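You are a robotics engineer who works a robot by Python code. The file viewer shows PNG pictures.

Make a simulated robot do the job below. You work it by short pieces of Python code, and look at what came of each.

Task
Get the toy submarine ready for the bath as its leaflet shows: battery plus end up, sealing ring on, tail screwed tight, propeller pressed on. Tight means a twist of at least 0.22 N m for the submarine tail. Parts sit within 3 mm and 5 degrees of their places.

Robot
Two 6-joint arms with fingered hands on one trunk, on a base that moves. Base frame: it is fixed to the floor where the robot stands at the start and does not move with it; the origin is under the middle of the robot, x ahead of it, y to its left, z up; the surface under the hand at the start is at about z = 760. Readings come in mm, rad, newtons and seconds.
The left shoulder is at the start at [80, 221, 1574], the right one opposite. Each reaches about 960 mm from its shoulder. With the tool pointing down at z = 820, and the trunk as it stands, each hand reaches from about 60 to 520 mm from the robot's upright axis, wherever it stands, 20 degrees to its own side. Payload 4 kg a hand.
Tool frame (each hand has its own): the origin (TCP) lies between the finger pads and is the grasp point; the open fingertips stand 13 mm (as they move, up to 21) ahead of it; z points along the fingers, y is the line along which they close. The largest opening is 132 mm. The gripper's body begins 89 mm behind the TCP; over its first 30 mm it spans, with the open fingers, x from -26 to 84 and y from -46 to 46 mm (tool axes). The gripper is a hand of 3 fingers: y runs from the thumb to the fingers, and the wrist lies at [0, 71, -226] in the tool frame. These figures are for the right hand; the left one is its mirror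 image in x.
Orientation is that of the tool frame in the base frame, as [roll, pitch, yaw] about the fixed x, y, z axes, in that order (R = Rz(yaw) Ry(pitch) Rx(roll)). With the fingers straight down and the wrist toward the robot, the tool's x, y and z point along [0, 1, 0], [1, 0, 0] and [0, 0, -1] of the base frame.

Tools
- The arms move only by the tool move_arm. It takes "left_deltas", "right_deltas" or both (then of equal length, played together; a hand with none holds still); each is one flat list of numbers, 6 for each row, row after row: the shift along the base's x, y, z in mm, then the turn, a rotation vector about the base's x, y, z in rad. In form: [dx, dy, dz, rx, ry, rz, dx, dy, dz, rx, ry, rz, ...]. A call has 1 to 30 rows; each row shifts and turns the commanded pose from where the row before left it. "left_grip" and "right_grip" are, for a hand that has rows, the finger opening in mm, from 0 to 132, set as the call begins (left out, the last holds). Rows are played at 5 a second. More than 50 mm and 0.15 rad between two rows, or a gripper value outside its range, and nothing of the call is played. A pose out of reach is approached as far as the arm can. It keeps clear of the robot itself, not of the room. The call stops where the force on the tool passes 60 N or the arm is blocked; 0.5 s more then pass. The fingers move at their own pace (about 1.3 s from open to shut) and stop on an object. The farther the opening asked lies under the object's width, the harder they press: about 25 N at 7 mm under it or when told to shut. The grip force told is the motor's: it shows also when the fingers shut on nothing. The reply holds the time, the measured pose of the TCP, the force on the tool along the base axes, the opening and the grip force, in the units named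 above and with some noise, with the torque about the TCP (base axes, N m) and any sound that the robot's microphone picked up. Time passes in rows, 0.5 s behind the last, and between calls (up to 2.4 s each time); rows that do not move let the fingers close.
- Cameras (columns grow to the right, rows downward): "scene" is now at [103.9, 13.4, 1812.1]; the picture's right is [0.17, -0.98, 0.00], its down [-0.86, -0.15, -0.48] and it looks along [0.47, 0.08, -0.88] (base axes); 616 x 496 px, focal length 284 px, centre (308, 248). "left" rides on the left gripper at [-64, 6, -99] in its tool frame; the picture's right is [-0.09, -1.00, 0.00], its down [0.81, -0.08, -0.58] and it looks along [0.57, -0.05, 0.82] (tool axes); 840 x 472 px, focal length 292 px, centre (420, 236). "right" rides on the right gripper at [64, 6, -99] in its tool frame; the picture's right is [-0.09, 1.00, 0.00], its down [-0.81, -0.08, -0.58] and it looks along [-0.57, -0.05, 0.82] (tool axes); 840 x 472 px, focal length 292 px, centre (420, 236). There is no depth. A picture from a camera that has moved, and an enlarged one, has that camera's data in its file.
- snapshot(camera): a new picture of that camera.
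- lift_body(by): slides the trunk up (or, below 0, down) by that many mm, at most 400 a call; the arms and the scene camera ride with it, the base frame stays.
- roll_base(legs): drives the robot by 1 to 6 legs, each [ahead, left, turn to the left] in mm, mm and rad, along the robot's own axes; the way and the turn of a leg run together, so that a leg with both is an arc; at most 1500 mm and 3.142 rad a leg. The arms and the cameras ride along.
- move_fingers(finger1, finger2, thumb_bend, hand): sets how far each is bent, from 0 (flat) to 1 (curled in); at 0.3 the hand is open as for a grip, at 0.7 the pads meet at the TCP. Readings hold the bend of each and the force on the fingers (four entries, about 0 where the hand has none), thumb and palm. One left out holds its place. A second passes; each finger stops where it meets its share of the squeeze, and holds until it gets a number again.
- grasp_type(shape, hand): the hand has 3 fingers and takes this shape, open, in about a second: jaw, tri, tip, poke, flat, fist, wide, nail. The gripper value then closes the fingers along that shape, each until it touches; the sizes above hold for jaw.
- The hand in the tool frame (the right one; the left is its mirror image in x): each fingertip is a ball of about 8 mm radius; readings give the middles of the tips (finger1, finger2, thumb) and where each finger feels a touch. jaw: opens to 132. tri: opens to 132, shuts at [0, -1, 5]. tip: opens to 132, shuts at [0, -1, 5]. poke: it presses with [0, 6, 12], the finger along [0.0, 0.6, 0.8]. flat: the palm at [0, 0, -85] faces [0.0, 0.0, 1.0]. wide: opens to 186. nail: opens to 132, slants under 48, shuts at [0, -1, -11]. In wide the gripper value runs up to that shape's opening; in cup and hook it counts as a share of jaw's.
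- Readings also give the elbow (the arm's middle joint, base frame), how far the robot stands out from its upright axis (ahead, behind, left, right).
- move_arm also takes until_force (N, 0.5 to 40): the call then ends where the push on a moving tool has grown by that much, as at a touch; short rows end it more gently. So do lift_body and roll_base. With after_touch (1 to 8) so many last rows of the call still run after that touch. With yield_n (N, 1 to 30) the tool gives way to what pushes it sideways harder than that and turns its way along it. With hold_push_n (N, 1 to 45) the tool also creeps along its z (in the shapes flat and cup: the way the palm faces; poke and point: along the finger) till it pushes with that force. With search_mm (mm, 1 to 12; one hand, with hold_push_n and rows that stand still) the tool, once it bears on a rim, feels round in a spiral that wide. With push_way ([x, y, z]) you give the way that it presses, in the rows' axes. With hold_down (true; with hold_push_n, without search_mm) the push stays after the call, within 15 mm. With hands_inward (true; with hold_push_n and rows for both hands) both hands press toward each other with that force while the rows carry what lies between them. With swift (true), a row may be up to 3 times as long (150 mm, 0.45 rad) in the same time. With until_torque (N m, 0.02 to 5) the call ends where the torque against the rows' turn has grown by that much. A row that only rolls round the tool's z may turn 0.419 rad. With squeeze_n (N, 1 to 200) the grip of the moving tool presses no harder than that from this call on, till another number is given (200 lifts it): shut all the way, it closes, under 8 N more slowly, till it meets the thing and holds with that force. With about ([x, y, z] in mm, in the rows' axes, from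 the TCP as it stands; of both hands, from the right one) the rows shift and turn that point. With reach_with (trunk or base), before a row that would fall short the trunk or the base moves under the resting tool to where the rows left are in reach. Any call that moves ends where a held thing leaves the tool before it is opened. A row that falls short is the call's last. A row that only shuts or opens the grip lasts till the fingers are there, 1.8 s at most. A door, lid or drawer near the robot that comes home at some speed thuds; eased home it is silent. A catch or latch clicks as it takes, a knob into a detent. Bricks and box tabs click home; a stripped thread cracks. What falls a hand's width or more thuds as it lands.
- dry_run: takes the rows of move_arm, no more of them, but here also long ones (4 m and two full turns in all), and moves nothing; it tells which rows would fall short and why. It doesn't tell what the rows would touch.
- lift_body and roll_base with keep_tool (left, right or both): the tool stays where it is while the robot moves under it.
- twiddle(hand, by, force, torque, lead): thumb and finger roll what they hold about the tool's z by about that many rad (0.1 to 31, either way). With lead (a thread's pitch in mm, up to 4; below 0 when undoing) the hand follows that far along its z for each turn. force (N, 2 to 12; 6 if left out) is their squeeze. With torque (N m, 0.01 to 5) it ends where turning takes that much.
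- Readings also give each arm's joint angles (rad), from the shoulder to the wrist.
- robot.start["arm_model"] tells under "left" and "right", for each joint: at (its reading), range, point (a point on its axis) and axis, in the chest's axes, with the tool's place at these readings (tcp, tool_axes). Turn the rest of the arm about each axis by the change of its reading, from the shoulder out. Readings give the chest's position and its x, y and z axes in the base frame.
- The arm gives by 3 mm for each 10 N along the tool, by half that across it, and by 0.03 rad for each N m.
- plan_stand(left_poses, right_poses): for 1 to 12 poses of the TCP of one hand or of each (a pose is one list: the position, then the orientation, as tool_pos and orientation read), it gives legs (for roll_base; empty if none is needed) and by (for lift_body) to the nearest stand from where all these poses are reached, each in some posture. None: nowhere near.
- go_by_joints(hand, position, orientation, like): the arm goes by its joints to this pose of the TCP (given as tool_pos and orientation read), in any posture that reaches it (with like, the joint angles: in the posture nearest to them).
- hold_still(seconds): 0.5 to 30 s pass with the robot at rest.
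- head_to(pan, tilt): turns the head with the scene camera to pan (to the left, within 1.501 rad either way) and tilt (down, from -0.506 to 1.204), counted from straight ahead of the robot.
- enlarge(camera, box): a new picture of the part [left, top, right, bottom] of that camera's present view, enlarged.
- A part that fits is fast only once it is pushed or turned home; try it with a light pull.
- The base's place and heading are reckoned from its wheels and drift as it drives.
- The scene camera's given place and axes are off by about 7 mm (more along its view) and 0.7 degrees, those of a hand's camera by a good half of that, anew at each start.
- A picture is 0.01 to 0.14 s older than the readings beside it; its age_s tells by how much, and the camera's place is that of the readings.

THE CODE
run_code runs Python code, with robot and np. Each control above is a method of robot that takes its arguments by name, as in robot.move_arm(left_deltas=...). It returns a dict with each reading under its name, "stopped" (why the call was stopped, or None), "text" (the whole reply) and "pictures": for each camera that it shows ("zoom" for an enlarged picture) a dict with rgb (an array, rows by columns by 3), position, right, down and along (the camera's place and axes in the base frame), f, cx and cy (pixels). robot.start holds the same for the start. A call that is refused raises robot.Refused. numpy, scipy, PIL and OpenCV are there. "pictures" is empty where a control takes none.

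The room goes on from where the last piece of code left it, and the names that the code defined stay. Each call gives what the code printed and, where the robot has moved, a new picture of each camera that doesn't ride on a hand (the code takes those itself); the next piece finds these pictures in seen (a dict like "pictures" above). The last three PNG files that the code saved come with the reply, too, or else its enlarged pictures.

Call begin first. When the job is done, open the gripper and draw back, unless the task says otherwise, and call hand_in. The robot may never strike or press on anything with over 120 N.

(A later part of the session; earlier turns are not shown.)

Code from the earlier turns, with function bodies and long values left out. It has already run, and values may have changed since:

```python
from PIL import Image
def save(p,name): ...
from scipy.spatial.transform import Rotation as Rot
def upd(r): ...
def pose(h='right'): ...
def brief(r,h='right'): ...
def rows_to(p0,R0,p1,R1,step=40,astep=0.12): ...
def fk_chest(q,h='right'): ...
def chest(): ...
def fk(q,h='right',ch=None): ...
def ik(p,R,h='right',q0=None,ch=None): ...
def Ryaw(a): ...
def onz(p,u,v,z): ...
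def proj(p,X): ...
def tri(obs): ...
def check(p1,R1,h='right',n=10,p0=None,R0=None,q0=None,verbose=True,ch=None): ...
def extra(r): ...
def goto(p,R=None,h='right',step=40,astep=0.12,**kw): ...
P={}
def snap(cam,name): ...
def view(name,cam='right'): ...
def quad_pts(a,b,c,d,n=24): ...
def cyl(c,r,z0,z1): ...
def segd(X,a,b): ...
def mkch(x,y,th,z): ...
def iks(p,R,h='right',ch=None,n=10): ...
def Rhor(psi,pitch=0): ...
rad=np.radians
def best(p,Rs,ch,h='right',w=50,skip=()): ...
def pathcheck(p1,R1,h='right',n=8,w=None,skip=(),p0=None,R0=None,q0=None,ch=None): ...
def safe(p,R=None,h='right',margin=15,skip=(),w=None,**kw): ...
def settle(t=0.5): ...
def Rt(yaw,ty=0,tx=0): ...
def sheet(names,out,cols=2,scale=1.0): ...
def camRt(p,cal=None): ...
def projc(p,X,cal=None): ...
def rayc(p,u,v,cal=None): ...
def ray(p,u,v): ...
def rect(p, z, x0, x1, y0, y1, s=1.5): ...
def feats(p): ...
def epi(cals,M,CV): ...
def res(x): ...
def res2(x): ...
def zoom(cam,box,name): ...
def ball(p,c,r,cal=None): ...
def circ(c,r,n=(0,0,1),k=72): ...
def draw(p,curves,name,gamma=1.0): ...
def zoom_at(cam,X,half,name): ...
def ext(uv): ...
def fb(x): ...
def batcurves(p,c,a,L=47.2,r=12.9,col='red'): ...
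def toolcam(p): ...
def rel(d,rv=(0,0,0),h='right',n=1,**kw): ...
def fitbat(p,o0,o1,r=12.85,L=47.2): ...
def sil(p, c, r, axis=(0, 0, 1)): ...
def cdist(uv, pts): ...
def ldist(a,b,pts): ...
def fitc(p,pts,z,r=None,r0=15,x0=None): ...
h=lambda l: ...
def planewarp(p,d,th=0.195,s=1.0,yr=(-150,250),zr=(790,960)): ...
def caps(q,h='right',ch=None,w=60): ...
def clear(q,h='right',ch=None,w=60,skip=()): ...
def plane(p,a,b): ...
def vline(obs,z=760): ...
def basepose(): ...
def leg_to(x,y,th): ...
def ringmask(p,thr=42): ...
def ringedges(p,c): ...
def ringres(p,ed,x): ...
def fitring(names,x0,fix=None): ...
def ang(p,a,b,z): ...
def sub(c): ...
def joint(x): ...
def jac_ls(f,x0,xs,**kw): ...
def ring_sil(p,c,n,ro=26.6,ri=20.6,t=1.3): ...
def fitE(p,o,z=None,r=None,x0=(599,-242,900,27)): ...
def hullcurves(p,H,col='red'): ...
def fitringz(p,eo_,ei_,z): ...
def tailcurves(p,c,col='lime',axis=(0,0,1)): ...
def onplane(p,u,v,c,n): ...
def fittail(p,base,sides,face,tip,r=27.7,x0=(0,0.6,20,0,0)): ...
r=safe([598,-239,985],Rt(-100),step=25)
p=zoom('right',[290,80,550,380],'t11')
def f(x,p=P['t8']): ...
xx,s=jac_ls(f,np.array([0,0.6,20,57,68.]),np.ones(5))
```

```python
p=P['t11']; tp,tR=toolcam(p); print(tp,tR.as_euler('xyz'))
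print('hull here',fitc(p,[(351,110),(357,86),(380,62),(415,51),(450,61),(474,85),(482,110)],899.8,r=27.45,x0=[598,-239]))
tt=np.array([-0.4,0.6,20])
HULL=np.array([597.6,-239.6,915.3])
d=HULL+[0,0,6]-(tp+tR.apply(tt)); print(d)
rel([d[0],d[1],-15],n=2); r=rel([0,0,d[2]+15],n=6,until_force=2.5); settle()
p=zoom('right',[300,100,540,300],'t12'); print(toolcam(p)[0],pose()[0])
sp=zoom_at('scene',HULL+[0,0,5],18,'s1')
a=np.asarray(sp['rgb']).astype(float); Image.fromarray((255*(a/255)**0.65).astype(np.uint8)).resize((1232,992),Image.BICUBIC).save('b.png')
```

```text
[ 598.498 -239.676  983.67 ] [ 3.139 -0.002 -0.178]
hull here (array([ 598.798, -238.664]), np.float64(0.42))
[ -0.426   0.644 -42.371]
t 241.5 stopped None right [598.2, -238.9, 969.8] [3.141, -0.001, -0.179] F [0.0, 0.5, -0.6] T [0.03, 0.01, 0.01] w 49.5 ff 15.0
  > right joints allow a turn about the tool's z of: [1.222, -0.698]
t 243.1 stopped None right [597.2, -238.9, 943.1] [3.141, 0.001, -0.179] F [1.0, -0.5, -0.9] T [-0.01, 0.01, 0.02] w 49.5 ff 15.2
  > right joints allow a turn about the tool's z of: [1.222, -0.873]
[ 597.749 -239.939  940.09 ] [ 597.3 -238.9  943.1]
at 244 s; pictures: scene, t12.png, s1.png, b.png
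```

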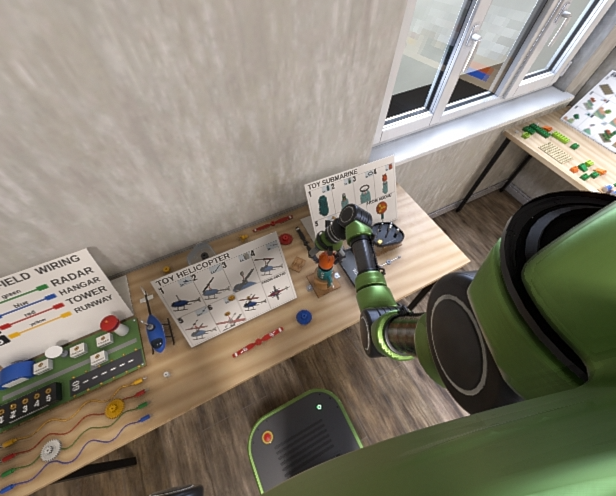

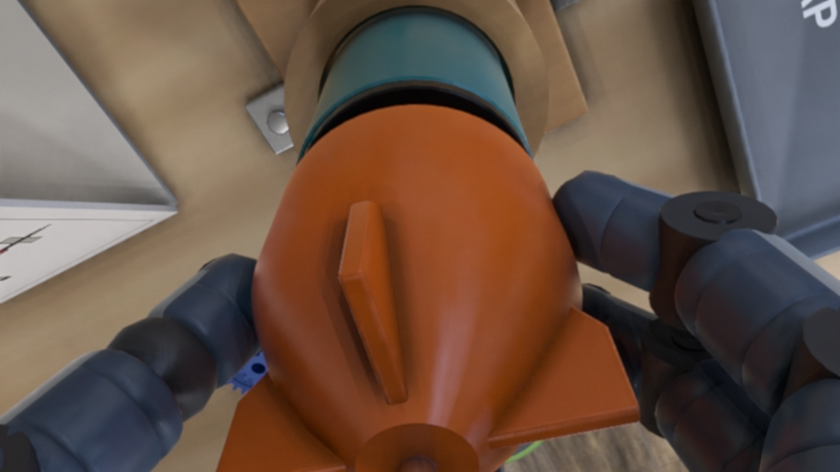

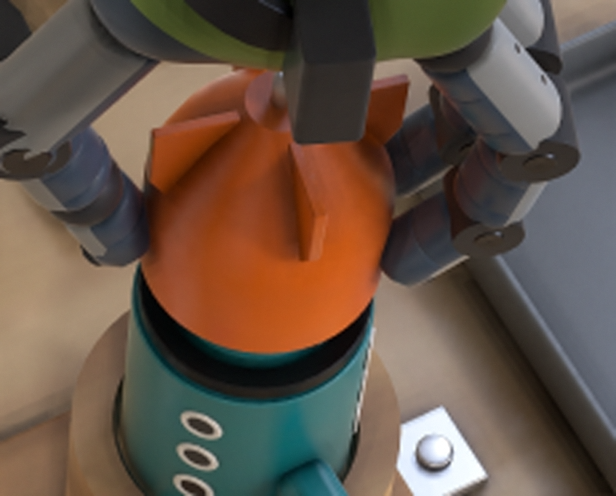

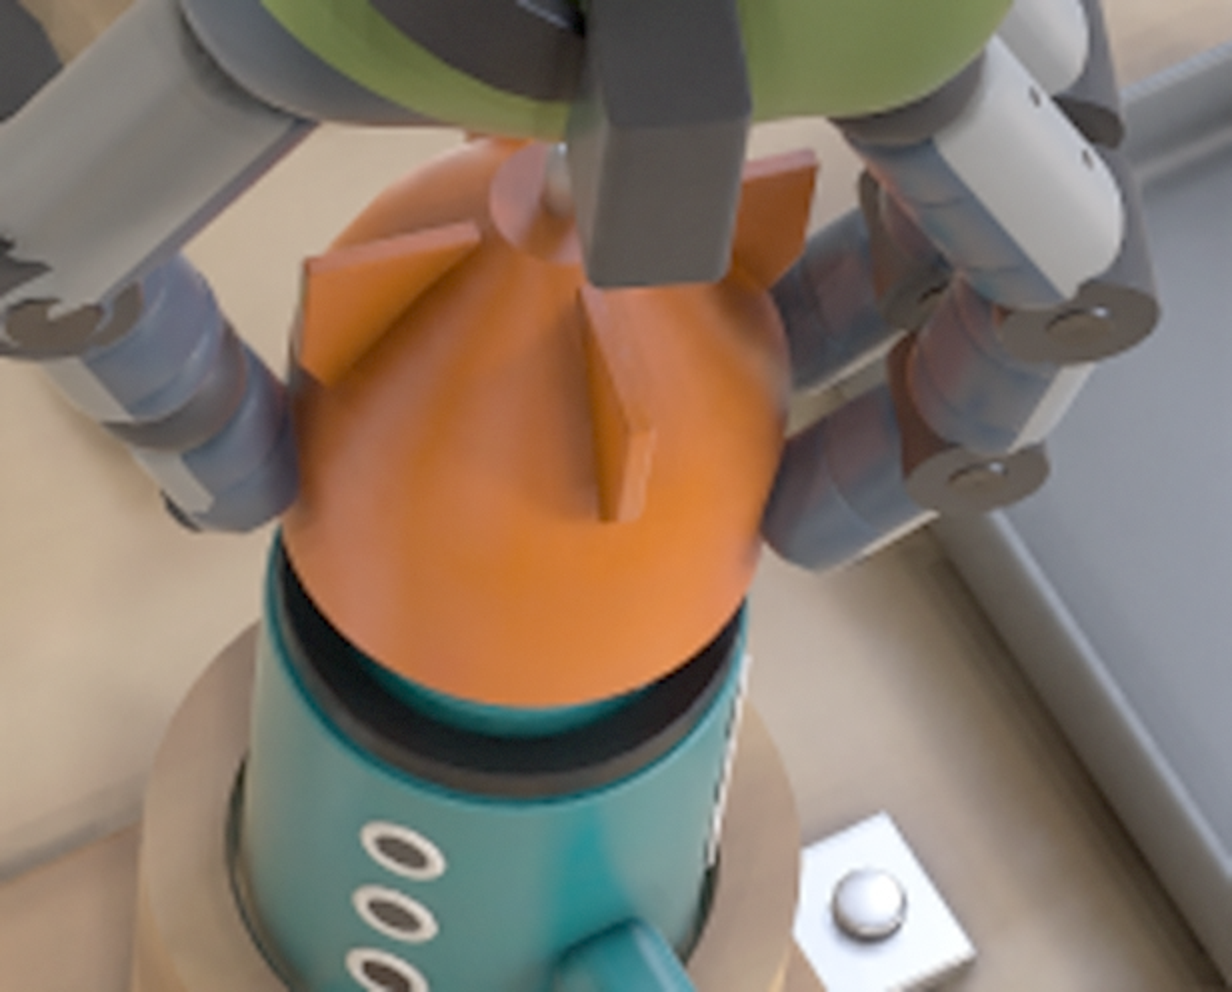

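```python
hs=fitc(p,[(298,160),(310,128),(335,102),(370,84),(415,77),(455,83),(495,103),(520,130),(532,157)],899.8,r0=27.4); print('hand hull',hs)
ss=fitc(sp,h([(266,590),(290,675),(350,745),(430,788),(520,803),(610,788),(690,735),(735,665)]),899.8,r0=27.4); print('scene hull',ss)
for z in (919,921,923):
    a=fitc(p,[(300,166),(325,135),(365,112),(415,104),(460,111),(505,133),(535,164)],z,r=hs[0][2],x0=[598,-239])
    b=fitc(sp,h([(283,535),(310,600),(370,660),(450,697),(530,707),(610,695),(690,655),(745,590)]),z,r=ss[0][2],x0=[598,-228])
    print(z,a[0]-hs[0][:2],a[1],b[0]-ss[0][:2],b[1])
```

```text
hand hull (array([ 599.134, -239.84 ,   27.138]), np.float64(0.29))
scene hull (array([ 599.409, -227.617,   27.778]), np.float64(0.26))
919 [ 0.366 -0.707] 0.28 [ 1.644 -0.952] 0.19
921 [ 0.902 -0.868] 0.4 [ 0.652 -0.551] 0.17
923 [ 1.441 -1.03 ] 0.53 [-0.339 -0.151] 0.16
at 244 s; pictures: none, as the robot has not moved
```

```python
rel([-0.8,0.7,0],n=2); settle()
r=rel([0,0,-16],n=20,until_force=3); r=settle(); brief(r); print(r['right_finger forces'],r['right_fingertips'])
p=zoom('right',[300,100,540,300],'t13'); print(toolcam(p)[0])
sp=zoom_at('scene',HULL+[0,0,5],18,'s1')
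```

```text
t 244.2 stopped None right [597.1, -238.4, 942.0] [3.141, -0.001, -0.179] F [-0.2, -0.9, -0.4] T [-0.01, -0.01, -0.01] w 49.5 ff 15.1
  > right joints allow a turn about the tool's z of: [1.222, -0.873]
t 247.9 stopped stopped in row 14 (right hand): the force on the tool changed by as much as was asked; the commanded pose now lies on the row's line, as far along as the tool got right [596.2, -238.0, 934.0] [3.139, -0.001, -0.179] F [-0.5, -0.6, -0.4] T [0.0, 0.0, 0.0] w 49.5 ff 14.7
  > right joints allow a turn about the tool's z of: [1.222, -1.047]
  > stopped in row 14 (right hand): the force on the tool changed by as much as was asked; the commanded pose now lies on the row's line, as far along as the tool got
t 248.4 stopped None right [596.0, -238.0, 934.0] [3.141, -0.001, -0.179] F [-0.2, 0.4, 0.1] T [0.01, -0.03, 0.04] w 49.5 ff 15.3
[7.5, 7.8, 0.0, 0.1, 14.7, 0.0] [[11.5, 32.0, 5.3], [-12.2, 32.0, 3.7], [-0.3, -33.0, 3.9]]
[ 595.029 -238.312  933.853]
at 248 s; pictures: scene, t13.png, s1.png
```

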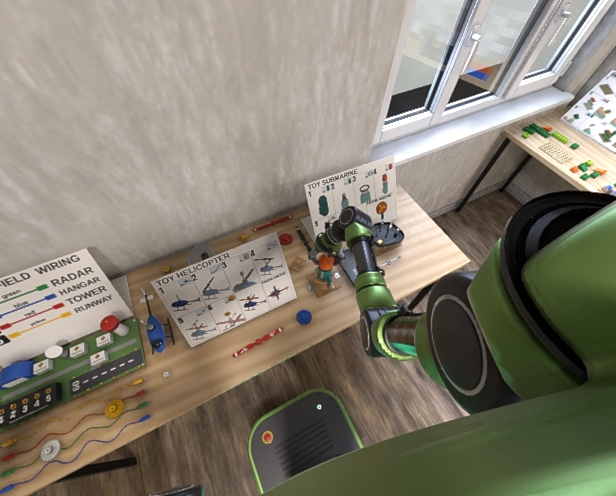

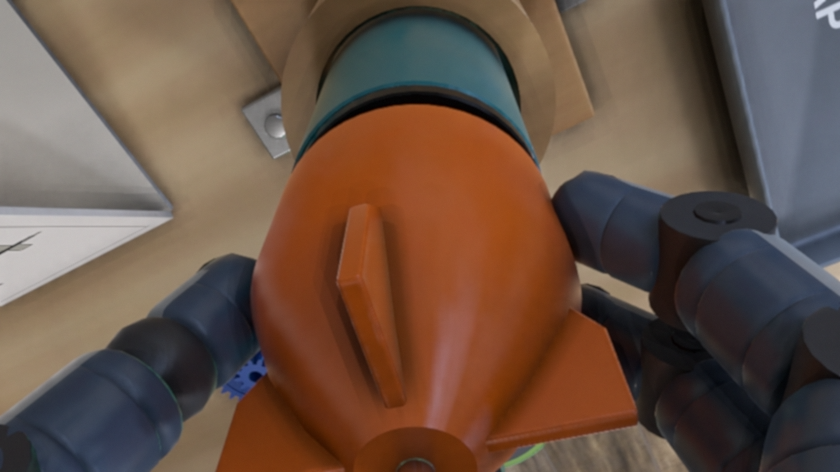

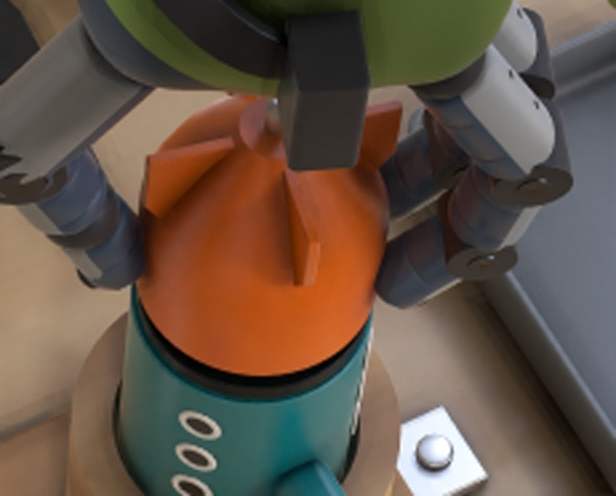

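```python
def yaw_now(): 
    y=pose()[1].apply([0,1,0]); return np.degrees(np.arctan2(y[1],y[0]))
def turn(deg,step=0.12,**kw):
    n=int(np.ceil(abs(rad(deg))/step)); r=rel([0,0,0],[0,0,rad(deg)],n=n,**kw); print('   yaw',round(yaw_now(),1),r['right_finger forces']); return r
r=rel([0,0,0],n=5,hold_push_n=4)
r=turn(25,hold_push_n=4,until_torque=0.15)
r=turn(25,hold_push_n=4,until_torque=0.15)
r=settle(); brief(r)
p=zoom('right',[300,100,540,300],'t14'); sp=zoom_at('scene',HULL+[0,0,5],18,'s1')
```

```text
t 249.7 stopped None right [596.4, -237.9, 933.7] [3.139, -0.003, -0.179] F [-0.5, -0.1, 4.5] T [-0.02, 0.01, 0.0] w 49.6 ff 15.2
  > right joints allow a turn about the tool's z of: [1.222, -1.047]
t 250.8 stopped stopped in row 4 (right hand): the torque grew by the amount asked; the commanded pose is now the measured one right [595.7, -238.0, 933.8] [3.141, -0.001, -0.034] F [0.9, 0.0, -1.7] T [0.01, -0.02, -0.03] w 49.8 ff 15.3
  > right joints allow a turn about the tool's z of: [1.396, -0.873]
  > stopped in row 4 (right hand): the torque grew by the amount asked; the commanded pose is now the measured one
   yaw -91.9 [6.9, 8.5, 0.0, 0.0, 14.7, 0.0]
t 251.7 stopped stopped in row 3 (right hand): the torque grew by the amount asked; the commanded pose is now the measured one right [596.5, -239.5, 934.2] [3.141, -0.003, 0.035] F [-0.5, -0.6, 0.0] T [0.0, -0.03, 0.01] w 49.5 ff 14.7
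  > right joints allow a turn about the tool's z of: [1.396, -0.698]
  > stopped in row 3 (right hand): the torque grew by the amount asked; the commanded pose is now the measured one
   yaw -88.0 [8.7, 7.4, 0.1, 0.0, 14.2, 0.0]
t 252.2 stopped None right [596.9, -239.2, 934.3] [-3.141, -0.002, 0.038] F [-0.8, -0.9, 0.4] T [0.02, 0.02, 0.02] w 49.3 ff 15.0
at 252 s; pictures: scene, t14.png, s1.png
```

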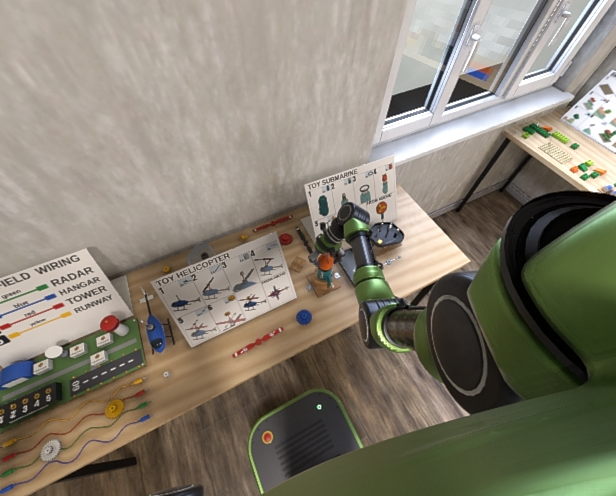

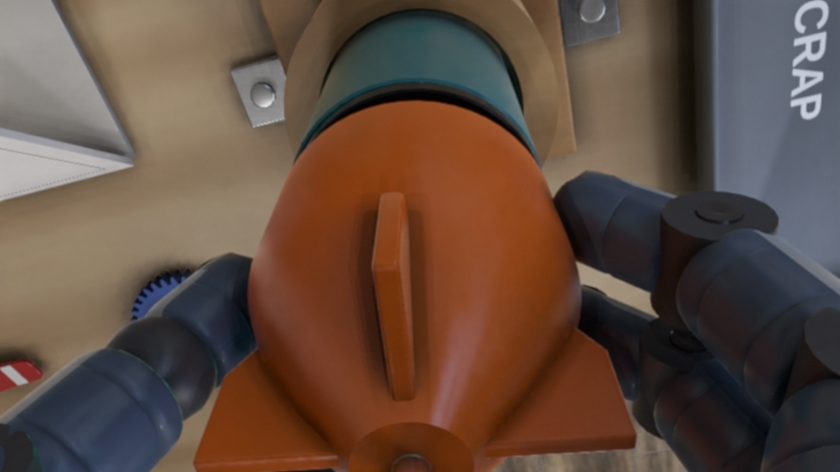

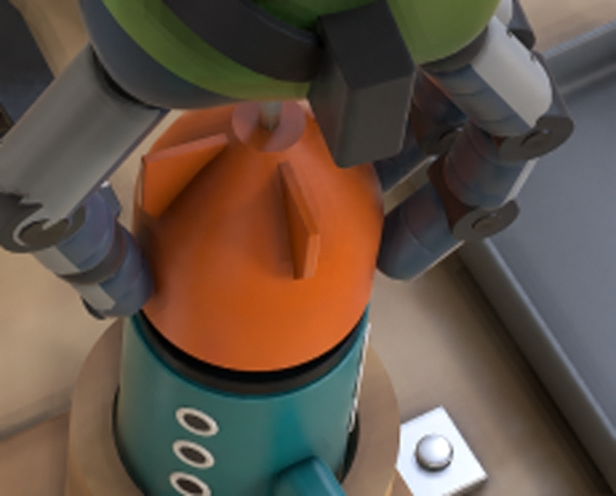

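```python
r=turn(-30,step=0.06,hold_push_n=4,until_torque=0.15)
r=settle(); brief(r)
p=zoom('right',[300,100,540,300],'t15'); sp=zoom_at('scene',HULL+[0,0,5],18,'s1')
```

```text
t 254.6 stopped None right [597.1, -238.6, 932.3] [3.138, -0.002, -0.486] F [0.2, -0.3, 4.4] T [0.02, -0.02, 0.04] w 49.3 ff 14.9
  > right joints allow a turn about the tool's z of: [0.873, -1.396]
   yaw -117.8 [9.1, 7.1, 0.0, 0.0, 14.4, 0.1]
t 255.1 stopped None right [597.1, -238.5, 932.3] [3.14, -0.004, -0.487] F [0.6, -0.9, 3.8] T [0.02, 0.0, 0.0] w 49.3 ff 14.9
at 255 s; pictures: scene, t15.png, s1.png
```

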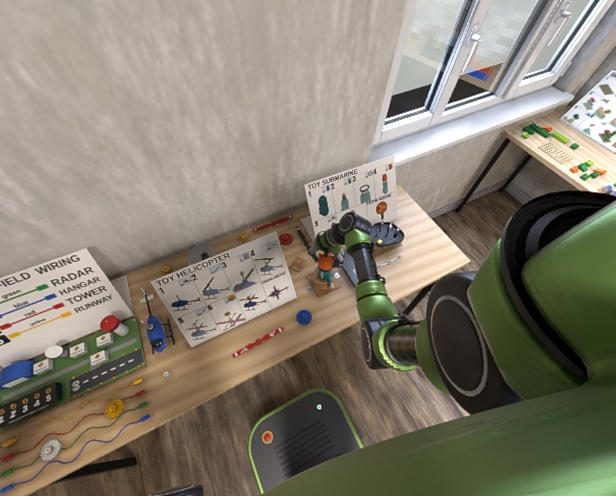

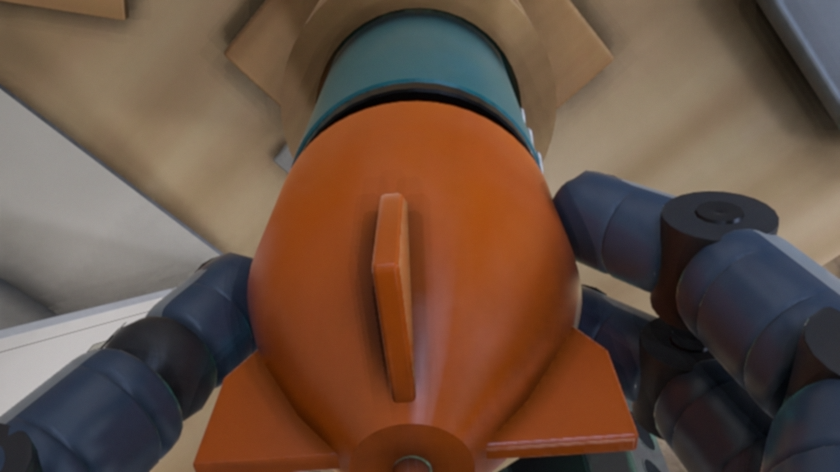

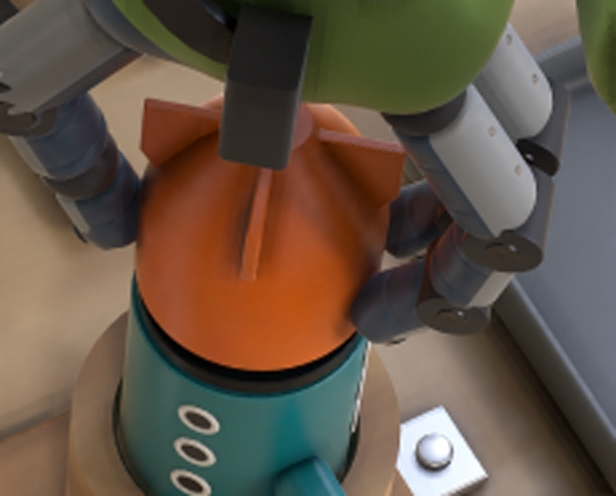

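```python
total=[30]
def stroke(to=-158,tq=0.15,step=0.1):
    y0=yaw_now(); r=turn(to-y0,step=step,hold_push_n=4,until_torque=tq); total[0]+=y0-yaw_now(); print('   total',round(total[0])); return r
def regrip(to=-52,sq=25):
    r=rel([0,0,0],n=2,right_grip=74)
    r=turn(to-yaw_now(),step=0.14)
    r=rel([0,0,0],n=3,right_grip=0,squeeze_n=sq); print(r['right_fingertips'],r['right_finger forces'])
    return r
print(pathcheck(pose()[0],Rt(-158),skip=('hull',)),pathcheck(pose()[0],Rt(-52),skip=('hull',)))
r=stroke()
if not r['stopped']:
    regrip(); zoom('right',[300,100,540,300],'t16'); r=stroke()
    if not r['stopped']:
        regrip(); r=stroke()
p=zoom('right',[300,100,540,300],'t17'); sp=zoom_at('scene',HULL+[0,0,5],18,'s1')
```

```text
(array([ 0.297,  0.043,  0.   ,  1.502,  0.378, -0.944,  2.528]), np.float64(9.220516147422223e-12), (91, 'thb', 'heli')) (array([ 0.332,  0.378,  0.   ,  1.053,  0.498, -1.93 ,  0.829]), np.float64(2.0150786983107673e-10), (90, 'thb', 'heli'))
t 257.0 stopped None right [598.0, -236.5, 932.0] [3.141, -0.002, -1.182] F [-0.3, -0.8, 3.3] T [-0.03, -0.02, 0.02] w 49.3 ff 14.8
  > right joints allow a turn about the tool's z of: [0.175, -2.094]
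   yaw -157.7 [9.2, 7.0, 0.0, 0.1, 14.0, 0.0]
   total 70
t 258.8 stopped None right [597.6, -236.7, 932.5] [-3.141, 0.0, -1.182] F [0.1, 0.5, -0.1] T [0.02, 0.06, -0.02] w 73.7 ff 0.0
  > right joints allow a turn about the tool's z of: [0.175, -2.094]
t 262.1 stopped None right [598.2, -237.6, 930.8] [-3.139, -0.003, 0.658] F [-0.5, -0.1, -0.3] T [-0.01, 0.0, 0.0] w 73.7 ff 0.0
  > right joints allow a turn about the tool's z of: [2.094, -0.175]
   yaw -52.3 [0.0, 0.0, 0.0, 0.0, 0.0, 0.0]
t 264.3 stopped None right [598.0, -238.0, 930.8] [-3.141, -0.002, 0.656] F [0.0, 0.0, -0.3] T [0.0, 0.02, 0.0] w 48.5 ff 25.0
  > right joints allow a turn about the tool's z of: [2.094, -0.175]
[[12.5, 31.9, 4.6], [-12.0, 33.6, 5.4], [0.5, -32.1, 2.7]] [12.0, 12.3, 0.1, 0.0, 23.9, 0.1]
t 268.8 stopped None right [596.8, -238.4, 929.7] [-3.137, -0.002, -1.185] F [0.7, -0.8, 3.8] T [0.01, 0.03, 0.03] w 48.5 ff 24.9
  > right joints allow a turn about the tool's z of: [0.175, -2.094]
   yaw -157.9 [13.2, 12.7, 0.0, 0.1, 24.5, 0.0]
   total 175
t 270.7 stopped None right [596.8, -237.9, 928.0] [-3.139, -0.002, -1.187] F [0.4, -0.1, -0.4] T [0.02, 0.01, 0.02] w 73.2 ff 0.0
  > right joints allow a turn about the tool's z of: [0.175, -2.094]
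t 274.0 stopped None right [595.9, -237.4, 926.5] [-3.136, 0.001, 0.664] F [1.2, 0.0, 0.3] T [0.0, -0.04, 0.0] w 73.1 ff 0.0
  > right joints allow a turn about the tool's z of: [2.094, -0.175]
   yaw -52.0 [0.0, 0.0, 0.0, 0.0, 0.1, 0.0]
t 275.7 stopped None right [596.1, -239.1, 926.2] [-3.137, -0.001, 0.662] F [0.7, -0.6, -0.1] T [-0.04, -0.06, -0.01] w 48.6 ff 24.7
  > right joints allow a turn about the tool's z of: [2.094, -0.175]
[[13.0, 32.7, 4.8], [-13.0, 33.1, 4.3], [-0.2, -32.1, 3.4]] [12.1, 12.1, 0.0, 0.0, 23.4, 0.0]
t 280.1 stopped None right [596.7, -238.1, 926.0] [-3.134, 0.0, -1.189] F [0.8, -1.3, 4.2] T [-0.05, 0.02, 0.03] w 48.9 ff 24.9
  > right joints allow a turn about the tool's z of: [0.175, -2.094]
   yaw -158.1 [13.2, 12.9, 0.1, 0.0, 25.2, 0.0]
   total 281
at 280 s; pictures: scene, t16.png, t17.png, s1.png
```

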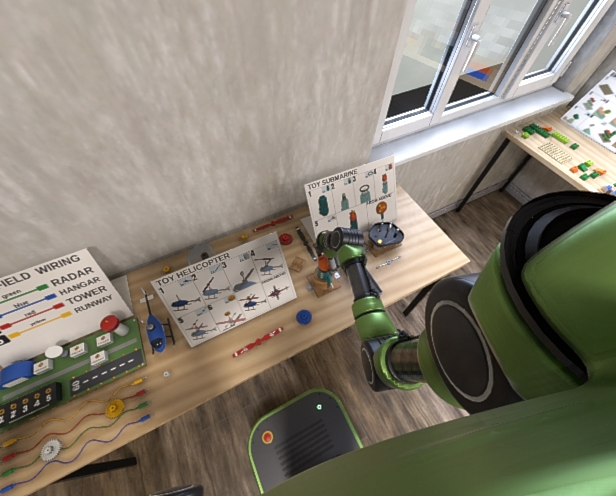

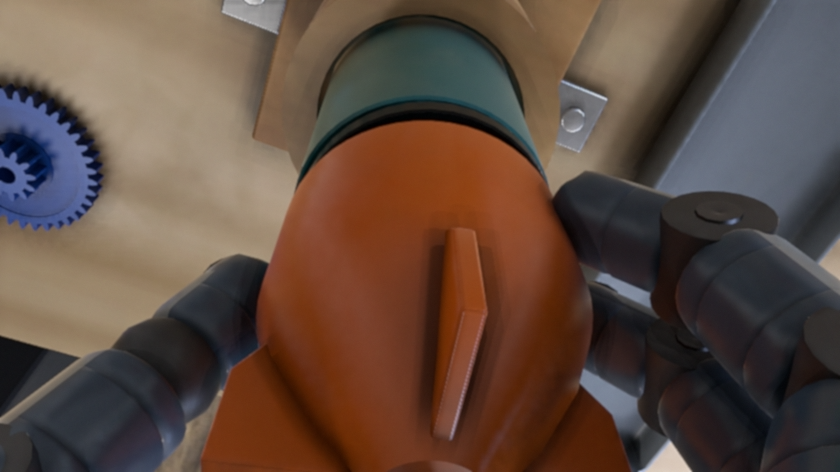

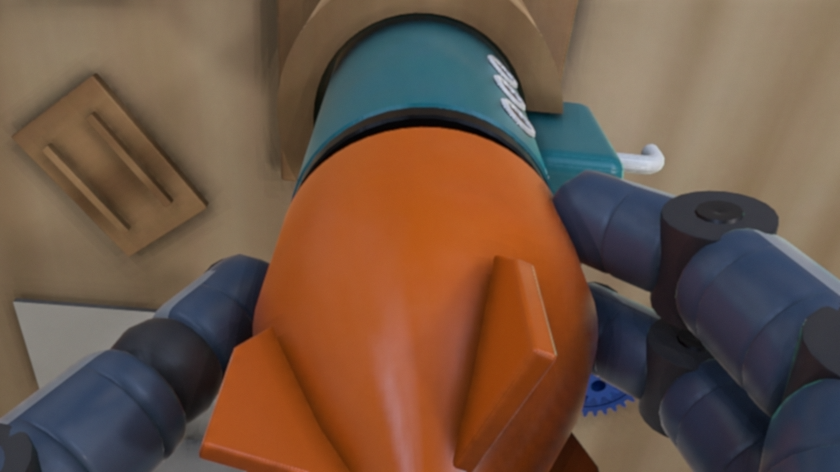

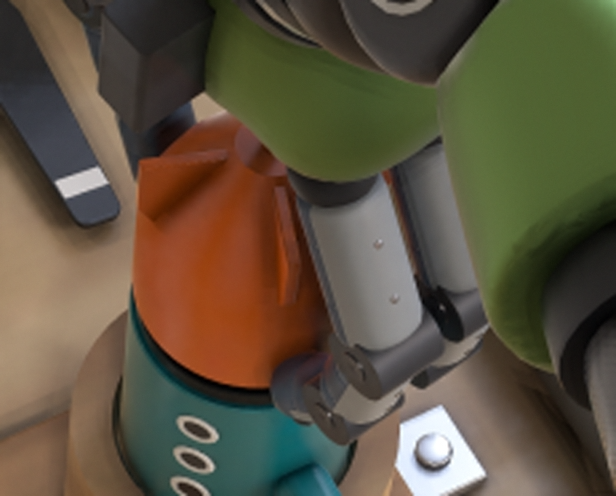

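```python
def regrip(to=-52,sq=25,up=1.3):
    r=rel([0,0,0],n=2,right_grip=74)
    n=int(np.ceil(abs(rad(to-yaw_now()))/0.14)); r=rel([0,0,up],[0,0,rad(to-yaw_now())],n=n)
    r=rel([0,0,0],n=3,right_grip=0,squeeze_n=sq); print(r['right_fingertips'],r['right_finger forces'])
    return r
for i in range(3):
    regrip(up=4 if i==0 else 1.3); r=stroke(step=0.08,tq=0.14)
    if r['stopped']: break
r=settle(); brief(r)
p=zoom('right',[300,100,540,300],'t18'); sp=zoom_at('scene',HULL+[0,0,5],18,'s1')
```

```text
t 282.4 stopped None right [597.2, -237.4, 924.8] [-3.135, -0.002, -1.188] F [0.0, 0.1, 0.6] T [0.0, -0.01, -0.03] w 72.6 ff 0.0
  > right joints allow a turn about the tool's z of: [0.175, -2.094]
t 285.7 stopped None right [596.4, -238.6, 926.3] [-3.134, -0.002, 0.663] F [0.6, 1.0, -1.3] T [0.02, 0.0, -0.02] w 72.6 ff 0.0
  > right joints allow a turn about the tool's z of: [2.094, -0.175]
t 287.4 stopped None right [596.3, -238.3, 926.0] [-3.136, -0.001, 0.663] F [0.8, -0.1, 0.7] T [-0.04, -0.02, 0.02] w 48.8 ff 24.8
  > right joints allow a turn about the tool's z of: [2.094, -0.175]
[[11.4, 33.6, 4.8], [-12.2, 33.0, 5.0], [0.0, -32.3, 3.1]] [12.5, 11.9, 0.1, 0.0, 23.8, 0.0]
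t 292.9 stopped None right [596.7, -238.5, 923.9] [-3.133, -0.001, -1.186] F [1.9, -0.1, 2.6] T [-0.01, -0.08, 0.03] w 48.8 ff 24.7
  > right joints allow a turn about the tool's z of: [0.175, -2.094]
   yaw -158.0 [13.0, 12.4, 0.1, 0.0, 25.4, 0.0]
   total 387
t 294.3 stopped None right [595.5, -238.9, 923.1] [-3.138, 0.0, -1.187] F [-0.3, -0.5, -0.2] T [0.0, -0.01, 0.02] w 73.6 ff 0.1
  > right joints allow a turn about the tool's z of: [0.175, -2.094]
t 298.4 stopped None right [597.3, -238.1, 923.8] [-3.141, -0.002, 0.661] F [0.2, -0.3, 0.5] T [-0.01, -0.02, 0.02] w 73.6 ff 0.0
  > right joints allow a turn about the tool's z of: [2.094, -0.349]
t 300.1 stopped None right [597.2, -238.5, 923.3] [3.141, -0.002, 0.661] F [-1.3, 0.2, -0.6] T [-0.07, -0.03, 0.0] w 48.0 ff 25.2
  > right joints allow a turn about the tool's z of: [2.094, -0.349]
[[11.8, 32.5, 5.1], [-12.7, 32.8, 5.2], [0.1, -32.1, 3.0]] [13.0, 12.1, 0.0, 0.0, 24.6, 0.1]
t 305.5 stopped None right [597.5, -238.1, 921.6] [-3.141, -0.005, -1.181] F [-0.1, -0.4, 3.8] T [-0.02, -0.01, 0.06] w 48.5 ff 24.9
  > right joints allow a turn about the tool's z of: [0.349, -2.269]
   yaw -157.7 [13.9, 12.9, 0.0, 0.0, 26.0, 0.0]
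   total 493
t 306.9 stopped None right [596.2, -239.3, 919.9] [-3.141, -0.003, -1.184] F [-0.6, -0.2, 0.7] T [0.0, 0.0, -0.02] w 73.2 ff 0.1
  > right joints allow a turn about the tool's z of: [0.349, -2.269]
t 310.2 stopped None right [597.0, -238.5, 921.3] [-3.138, -0.007, 0.662] F [0.7, -0.2, 0.2] T [0.0, -0.04, -0.04] w 73.3 ff 0.1
  > right joints allow a turn about the tool's z of: [2.094, -0.349]
t 311.9 stopped None right [597.3, -237.9, 920.9] [-3.138, -0.002, 0.662] F [-0.1, -0.3, 0.6] T [-0.03, -0.06, 0.0] w 48.3 ff 24.7
  > right joints allow a turn about the tool's z of: [2.094, -0.349]
[[12.1, 31.6, 4.5], [-11.9, 32.7, 4.9], [0.2, -32.1, 2.0]] [13.5, 12.6, 0.0, 0.0, 25.3, 0.1]
t 317.2 stopped None right [597.4, -237.9, 919.6] [-3.142, 0.0, -1.181] F [0.4, -0.1, 4.5] T [-0.03, 0.03, 0.06] w 48.3 ff 25.0
  > right joints allow a turn about the tool's z of: [0.349, -2.269]
   yaw -157.7 [14.4, 12.6, 0.0, 0.0, 26.4, 0.1]
   total 598
t 317.7 stopped None right [597.5, -237.9, 919.6] [-3.14, 0.002, -1.184] F [0.7, -0.6, 4.5] T [-0.02, 0.01, 0.03] w 48.3 ff 25.2
at 318 s; pictures: scene, t18.png, s1.png
```

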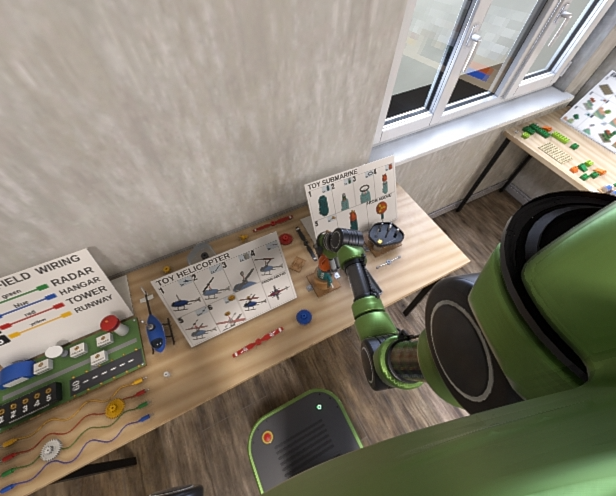

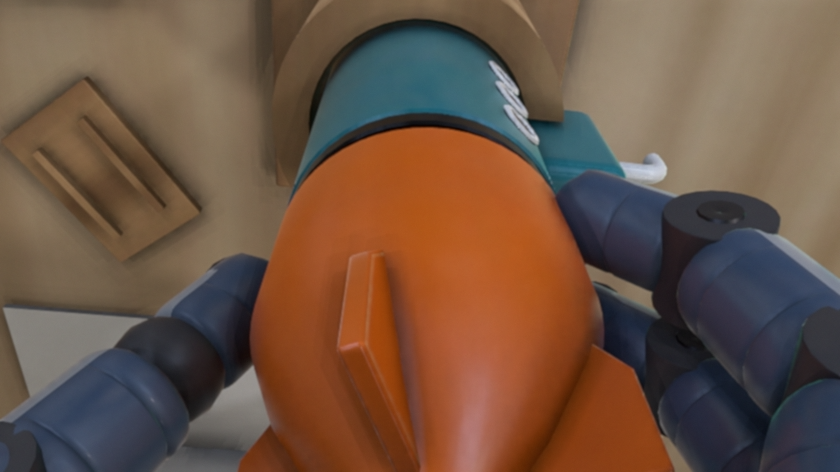

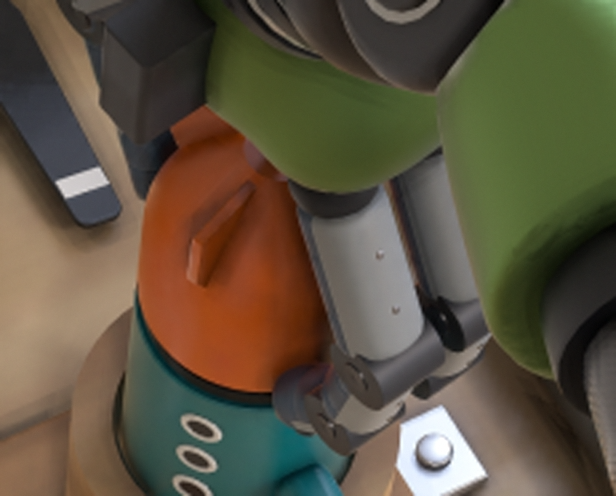

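```python
for i in range(3):
    regrip(up=7 if i==0 else 2.2); r=stroke(step=0.05,tq=0.14)
    if r['stopped']: break
r=settle(1.0); brief(r)
p=zoom('right',[300,100,540,300],'t19'); sp=zoom_at('scene',HULL+[0,0,5],18,'s1')
```

```text
t 319.9 stopped None right [596.4, -237.7, 920.3] [3.141, 0.002, -1.184] F [-0.2, 1.2, -0.4] T [-0.02, 0.0, -0.01] w 74.1 ff 0.0
  > right joints allow a turn about the tool's z of: [0.349, -2.269]
t 323.3 stopped None right [597.1, -239.1, 924.4] [-3.141, -0.004, 0.664] F [-0.6, 0.2, -0.5] T [0.02, -0.01, 0.01] w 74.1 ff 0.0
  > right joints allow a turn about the tool's z of: [2.094, -0.349]
t 325.7 stopped None right [596.9, -239.0, 924.3] [-3.139, -0.004, 0.662] F [0.3, -0.1, 0.7] T [0.01, 0.0, 0.01] w 48.6 ff 24.9
  > right joints allow a turn about the tool's z of: [2.094, -0.349]
[[11.8, 33.3, 5.2], [-11.8, 33.0, 4.8], [0.2, -31.7, 3.6]] [13.2, 12.5, 0.0, 0.1, 25.2, 0.0]
Traceback (most recent call last):
  File "code75", line 3, in <module>
    regrip(up=7 if i==0 else 2.2); r=stroke(step=0.05,tq=0.14)
                                     ~~~~~~^^^^^^^^^^^^^^^^^^^
  File "code73", line 4, in stroke
    y0=yaw_now(); r=turn(to-y0,step=step,hold_push_n=4,until_torque=tq); total[0]+=y0-yaw_now(); print('   total',round(total[0])); return r
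                    ~~~~^^^^^^^^^^^^^^^^^^^^^^^^^^^^^^^^^^^^^^^^^^^^^^^
  File "code71", line 5, in turn
    n=int(np.ceil(abs(rad(deg))/step)); r=rel([0,0,0],[0,0,rad(deg)],n=n,**kw); print('   yaw',round(yaw_now(),1),r['right_finger forces']); return r
                                          ~~~^^^^^^^^^^^^^^^^^^^^^^^^^^^^^^^^^
  File "code28", line 7, in rel
    r=upd(robot.move_arm(**{h+'_deltas':[float(x) for x in row]*n},**kw)); brief(r,h); extra(r); return r
          ~~~~~~~~~~~~~~^^^^^^^^^^^^^^^^^^^^^^^^^^^^^^^^^^^^^^^^^^^^^^^^
Refused: deltas must be a list of 6 to 180 entries
at 326 s; pictures: scene
```

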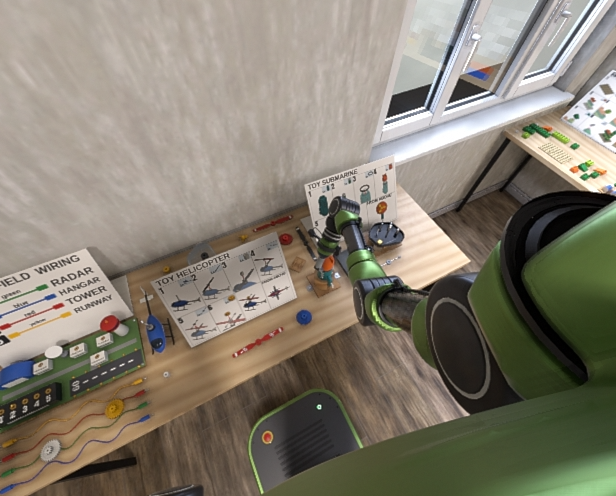

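```python
done=False
for i in range(3):
    if i: regrip(up=2.2)
    for to in (-105,-158):
        r=stroke(to=to,step=0.05,tq=0.14)
        if r['stopped']: done=True; break
    if done: break
r=settle(1.0); brief(r)
p=zoom('right',[300,100,540,300],'t19'); sp=zoom_at('scene',HULL+[0,0,5],18,'s1')
```

```text
t 330.0 stopped None right [597.7, -238.1, 922.6] [3.14, -0.007, -0.26] F [-0.6, 1.2, 3.9] T [-0.05, 0.02, 0.05] w 48.6 ff 25.1
  > right joints allow a turn about the tool's z of: [1.222, -1.222]
   yaw -104.9 [13.4, 12.8, 0.0, 0.0, 25.9, 0.0]
   total 651
t 334.2 stopped None right [597.6, -237.8, 922.1] [-3.141, -0.004, -1.184] F [-0.1, -1.6, 5.0] T [-0.01, 0.05, 0.02] w 48.6 ff 24.7
  > right joints allow a turn about the tool's z of: [0.175, -2.269]
   yaw -157.8 [14.7, 12.4, 0.0, 0.0, 25.7, 0.0]
   total 704
t 336.4 stopped None right [597.4, -238.1, 922.7] [-3.141, -0.004, -1.186] F [-0.6, 0.3, 0.6] T [0.0, -0.04, 0.01] w 72.4 ff 0.0
  > right joints allow a turn about the tool's z of: [0.175, -2.269]
t 340.2 stopped None right [596.2, -238.1, 922.4] [-3.14, -0.003, 0.662] F [-0.6, -0.6, -0.5] T [-0.02, -0.02, 0.01] w 72.4 ff 0.0
  > right joints allow a turn about the tool's z of: [2.094, -0.349]
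t 342.0 stopped None right [596.4, -238.4, 921.9] [-3.14, -0.003, 0.662] F [-0.2, 0.0, 0.2] T [-0.04, -0.06, -0.02] w 48.7 ff 24.8
  > right joints allow a turn about the tool's z of: [2.094, -0.349]
[[11.8, 32.5, 5.0], [-11.3, 32.6, 5.1], [-0.4, -31.4, 3.4]] [12.1, 11.5, 0.0, 0.0, 23.2, 0.1]
t 346.3 stopped None right [597.9, -237.7, 921.3] [-3.141, -0.003, -0.26] F [-0.5, 0.2, 4.1] T [0.0, 0.02, 0.04] w 48.9 ff 24.9
  > right joints allow a turn about the tool's z of: [1.222, -1.396]
   yaw -104.9 [12.8, 12.2, 0.0, 0.0, 25.2, 0.0]
   total 757
t 350.7 stopped None right [597.6, -238.0, 921.0] [-3.137, -0.001, -1.188] F [1.1, -1.4, 3.0] T [-0.01, -0.07, 0.06] w 48.8 ff 25.2
  > right joints allow a turn about the tool's z of: [0.175, -2.269]
   yaw -158.1 [13.5, 11.7, 0.0, 0.1, 25.5, 0.0]
   total 810
t 352.0 stopped None right [596.2, -238.2, 918.7] [-3.14, -0.001, -1.189] F [-0.6, 0.5, 1.1] T [-0.02, 0.01, 0.0] w 74.2 ff 0.0
  > right joints allow a turn about the tool's z of: [0.175, -2.269]
t 355.4 stopped None right [596.9, -237.7, 920.3] [3.141, -0.006, 0.663] F [-0.1, 0.1, -0.1] T [0.0, -0.05, -0.01] w 74.3 ff 0.1
  > right joints allow a turn about the tool's z of: [2.094, -0.349]
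t 357.3 stopped None right [596.7, -237.5, 920.8] [3.14, -0.004, 0.661] F [-0.6, -0.2, -0.5] T [-0.08, -0.06, 0.0] w 48.4 ff 25.1
  > right joints allow a turn about the tool's z of: [2.094, -0.349]
[[12.2, 32.5, 5.6], [-12.1, 32.6, 5.1], [-0.6, -31.8, 2.7]] [12.8, 13.0, 0.0, 0.0, 24.9, 0.1]
t 361.6 stopped None right [596.3, -238.3, 919.1] [3.14, -0.008, -0.255] F [0.3, -1.3, 3.3] T [-0.11, 0.02, 0.04] w 48.8 ff 25.2
  > right joints allow a turn about the tool's z of: [1.222, -1.396]
   yaw -104.6 [13.0, 14.2, 0.1, 0.0, 25.4, 0.0]
   total 863
t 365.9 stopped None right [596.6, -238.5, 918.6] [-3.135, -0.003, -1.189] F [-0.3, -0.1, 2.9] T [-0.01, 0.02, 0.04] w 48.4 ff 25.6
  > right joints allow a turn about the tool's z of: [0.175, -2.269]
   yaw -158.1 [13.6, 13.0, 0.0, 0.1, 25.6, 0.0]
   total 916
t 366.9 stopped None right [596.6, -238.5, 918.6] [-3.135, -0.003, -1.191] F [0.4, 0.3, 3.0] T [-0.04, 0.0, 0.07] w 48.4 ff 25.3
at 367 s; pictures: scene, t19.png, s1.png
```

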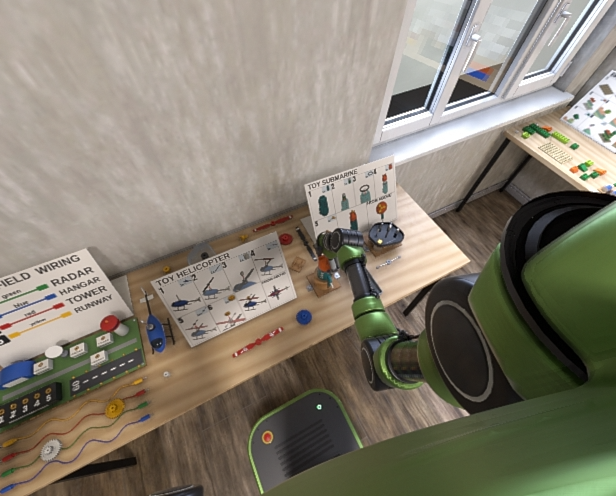

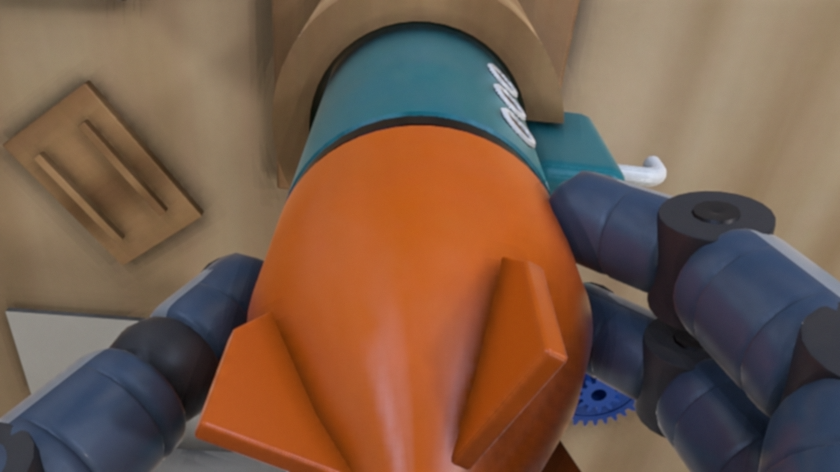

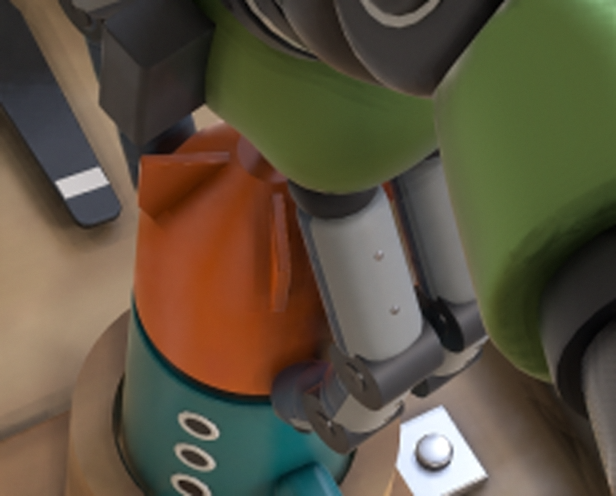

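```python
done=False
for i in range(2):
    regrip(up=6 if i==0 else 2.5)
    for to in (-105,-158):
        r=stroke(to=to,step=0.04,tq=0.13)
        if r['stopped']: done=True; break
    if done: break
r=settle(1.0); brief(r)
p=zoom('right',[300,100,540,300],'t20'); sp=zoom_at('scene',HULL+[0,0,5],18,'s1')
```

```text
t 368.2 stopped None right [597.4, -236.8, 917.2] [-3.137, -0.003, -1.191] F [-0.4, 0.0, 0.1] T [0.0, 0.0, 0.03] w 73.2 ff 0.0
  > right joints allow a turn about the tool's z of: [0.175, -2.269]
t 371.5 stopped None right [596.4, -238.4, 923.0] [-3.138, -0.008, 0.668] F [0.2, -1.1, -0.8] T [0.01, 0.02, 0.0] w 73.2 ff 0.1
  > right joints allow a turn about the tool's z of: [2.094, -0.349]
t 373.2 stopped None right [596.5, -238.7, 922.6] [3.141, -0.005, 0.665] F [0.8, -0.7, -0.4] T [-0.05, -0.05, -0.01] w 48.7 ff 24.8
  > right joints allow a turn about the tool's z of: [2.094, -0.349]
[[11.9, 33.4, 5.4], [-12.5, 32.8, 4.6], [-0.5, -31.5, 3.8]] [12.1, 12.4, 0.0, 0.1, 23.8, 0.0]
t 378.5 stopped None right [596.8, -237.3, 920.5] [3.139, -0.005, -0.255] F [-0.1, -0.3, 3.4] T [-0.01, -0.02, 0.03] w 48.6 ff 24.6
  > right joints allow a turn about the tool's z of: [1.222, -1.396]
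   yaw -104.6 [12.0, 12.6, 0.1, 0.0, 24.1, 0.0]
   total 969
t 383.8 stopped None right [597.1, -237.2, 920.0] [-3.134, -0.002, -1.187] F [-0.7, -0.9, 3.7] T [-0.04, 0.02, 0.05] w 48.5 ff 24.8
  > right joints allow a turn about the tool's z of: [0.175, -2.269]
   yaw -158.0 [13.6, 12.5, 0.0, 0.0, 25.2, 0.0]
   total 1022
t 385.2 stopped None right [595.9, -237.8, 918.1] [-3.136, -0.003, -1.189] F [0.9, -0.1, 0.1] T [-0.02, 0.0, -0.05] w 72.6 ff 0.2
  > right joints allow a turn about the tool's z of: [0.175, -2.269]
t 388.6 stopped None right [598.0, -237.7, 921.8] [-3.136, -0.006, 0.664] F [-0.3, 0.4, -0.5] T [0.0, -0.01, -0.03] w 72.6 ff 0.2
  > right joints allow a turn about the tool's z of: [2.094, -0.349]
t 390.3 stopped None right [597.8, -237.6, 921.3] [-3.14, -0.006, 0.661] F [-0.7, -0.3, 0.3] T [-0.05, -0.04, 0.0] w 48.5 ff 25.0
  > right joints allow a turn about the tool's z of: [2.094, -0.349]
[[11.8, 33.1, 5.3], [-12.6, 32.4, 4.7], [0.1, -31.0, 2.7]] [12.6, 13.1, 0.1, 0.0, 25.2, 0.1]
t 395.7 stopped None right [596.6, -238.6, 920.7] [3.14, -0.002, -0.255] F [-0.2, 0.4, 3.6] T [0.01, 0.01, 0.02] w 48.8 ff 24.6
  > right joints allow a turn about the tool's z of: [1.222, -1.396]
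   yaw -104.6 [12.5, 12.9, 0.0, 0.1, 25.9, 0.0]
   total 1075
t 398.3 stopped stopped in row 9 (right hand): the torque grew by the amount asked; the commanded pose is now the measured one right [596.5, -238.9, 920.8] [-3.14, -0.005, -0.573] F [0.4, 0.6, 0.1] T [0.03, -0.04, 0.05] w 48.9 ff 24.8
  > right joints allow a turn about the tool's z of: [0.873, -1.571]
  > stopped in row 9 (right hand): the torque grew by the amount asked; the commanded pose is now the measured one
   yaw -122.8 [12.6, 12.9, 0.0, 0.0, 25.8, 0.1]
   total 1093
t 399.3 stopped None right [596.4, -238.9, 920.8] [-3.14, -0.008, -0.572] F [0.1, 0.1, 0.2] T [0.0, -0.04, 0.06] w 48.9 ff 24.5
at 399 s; pictures: scene, t20.png, s1.png
```

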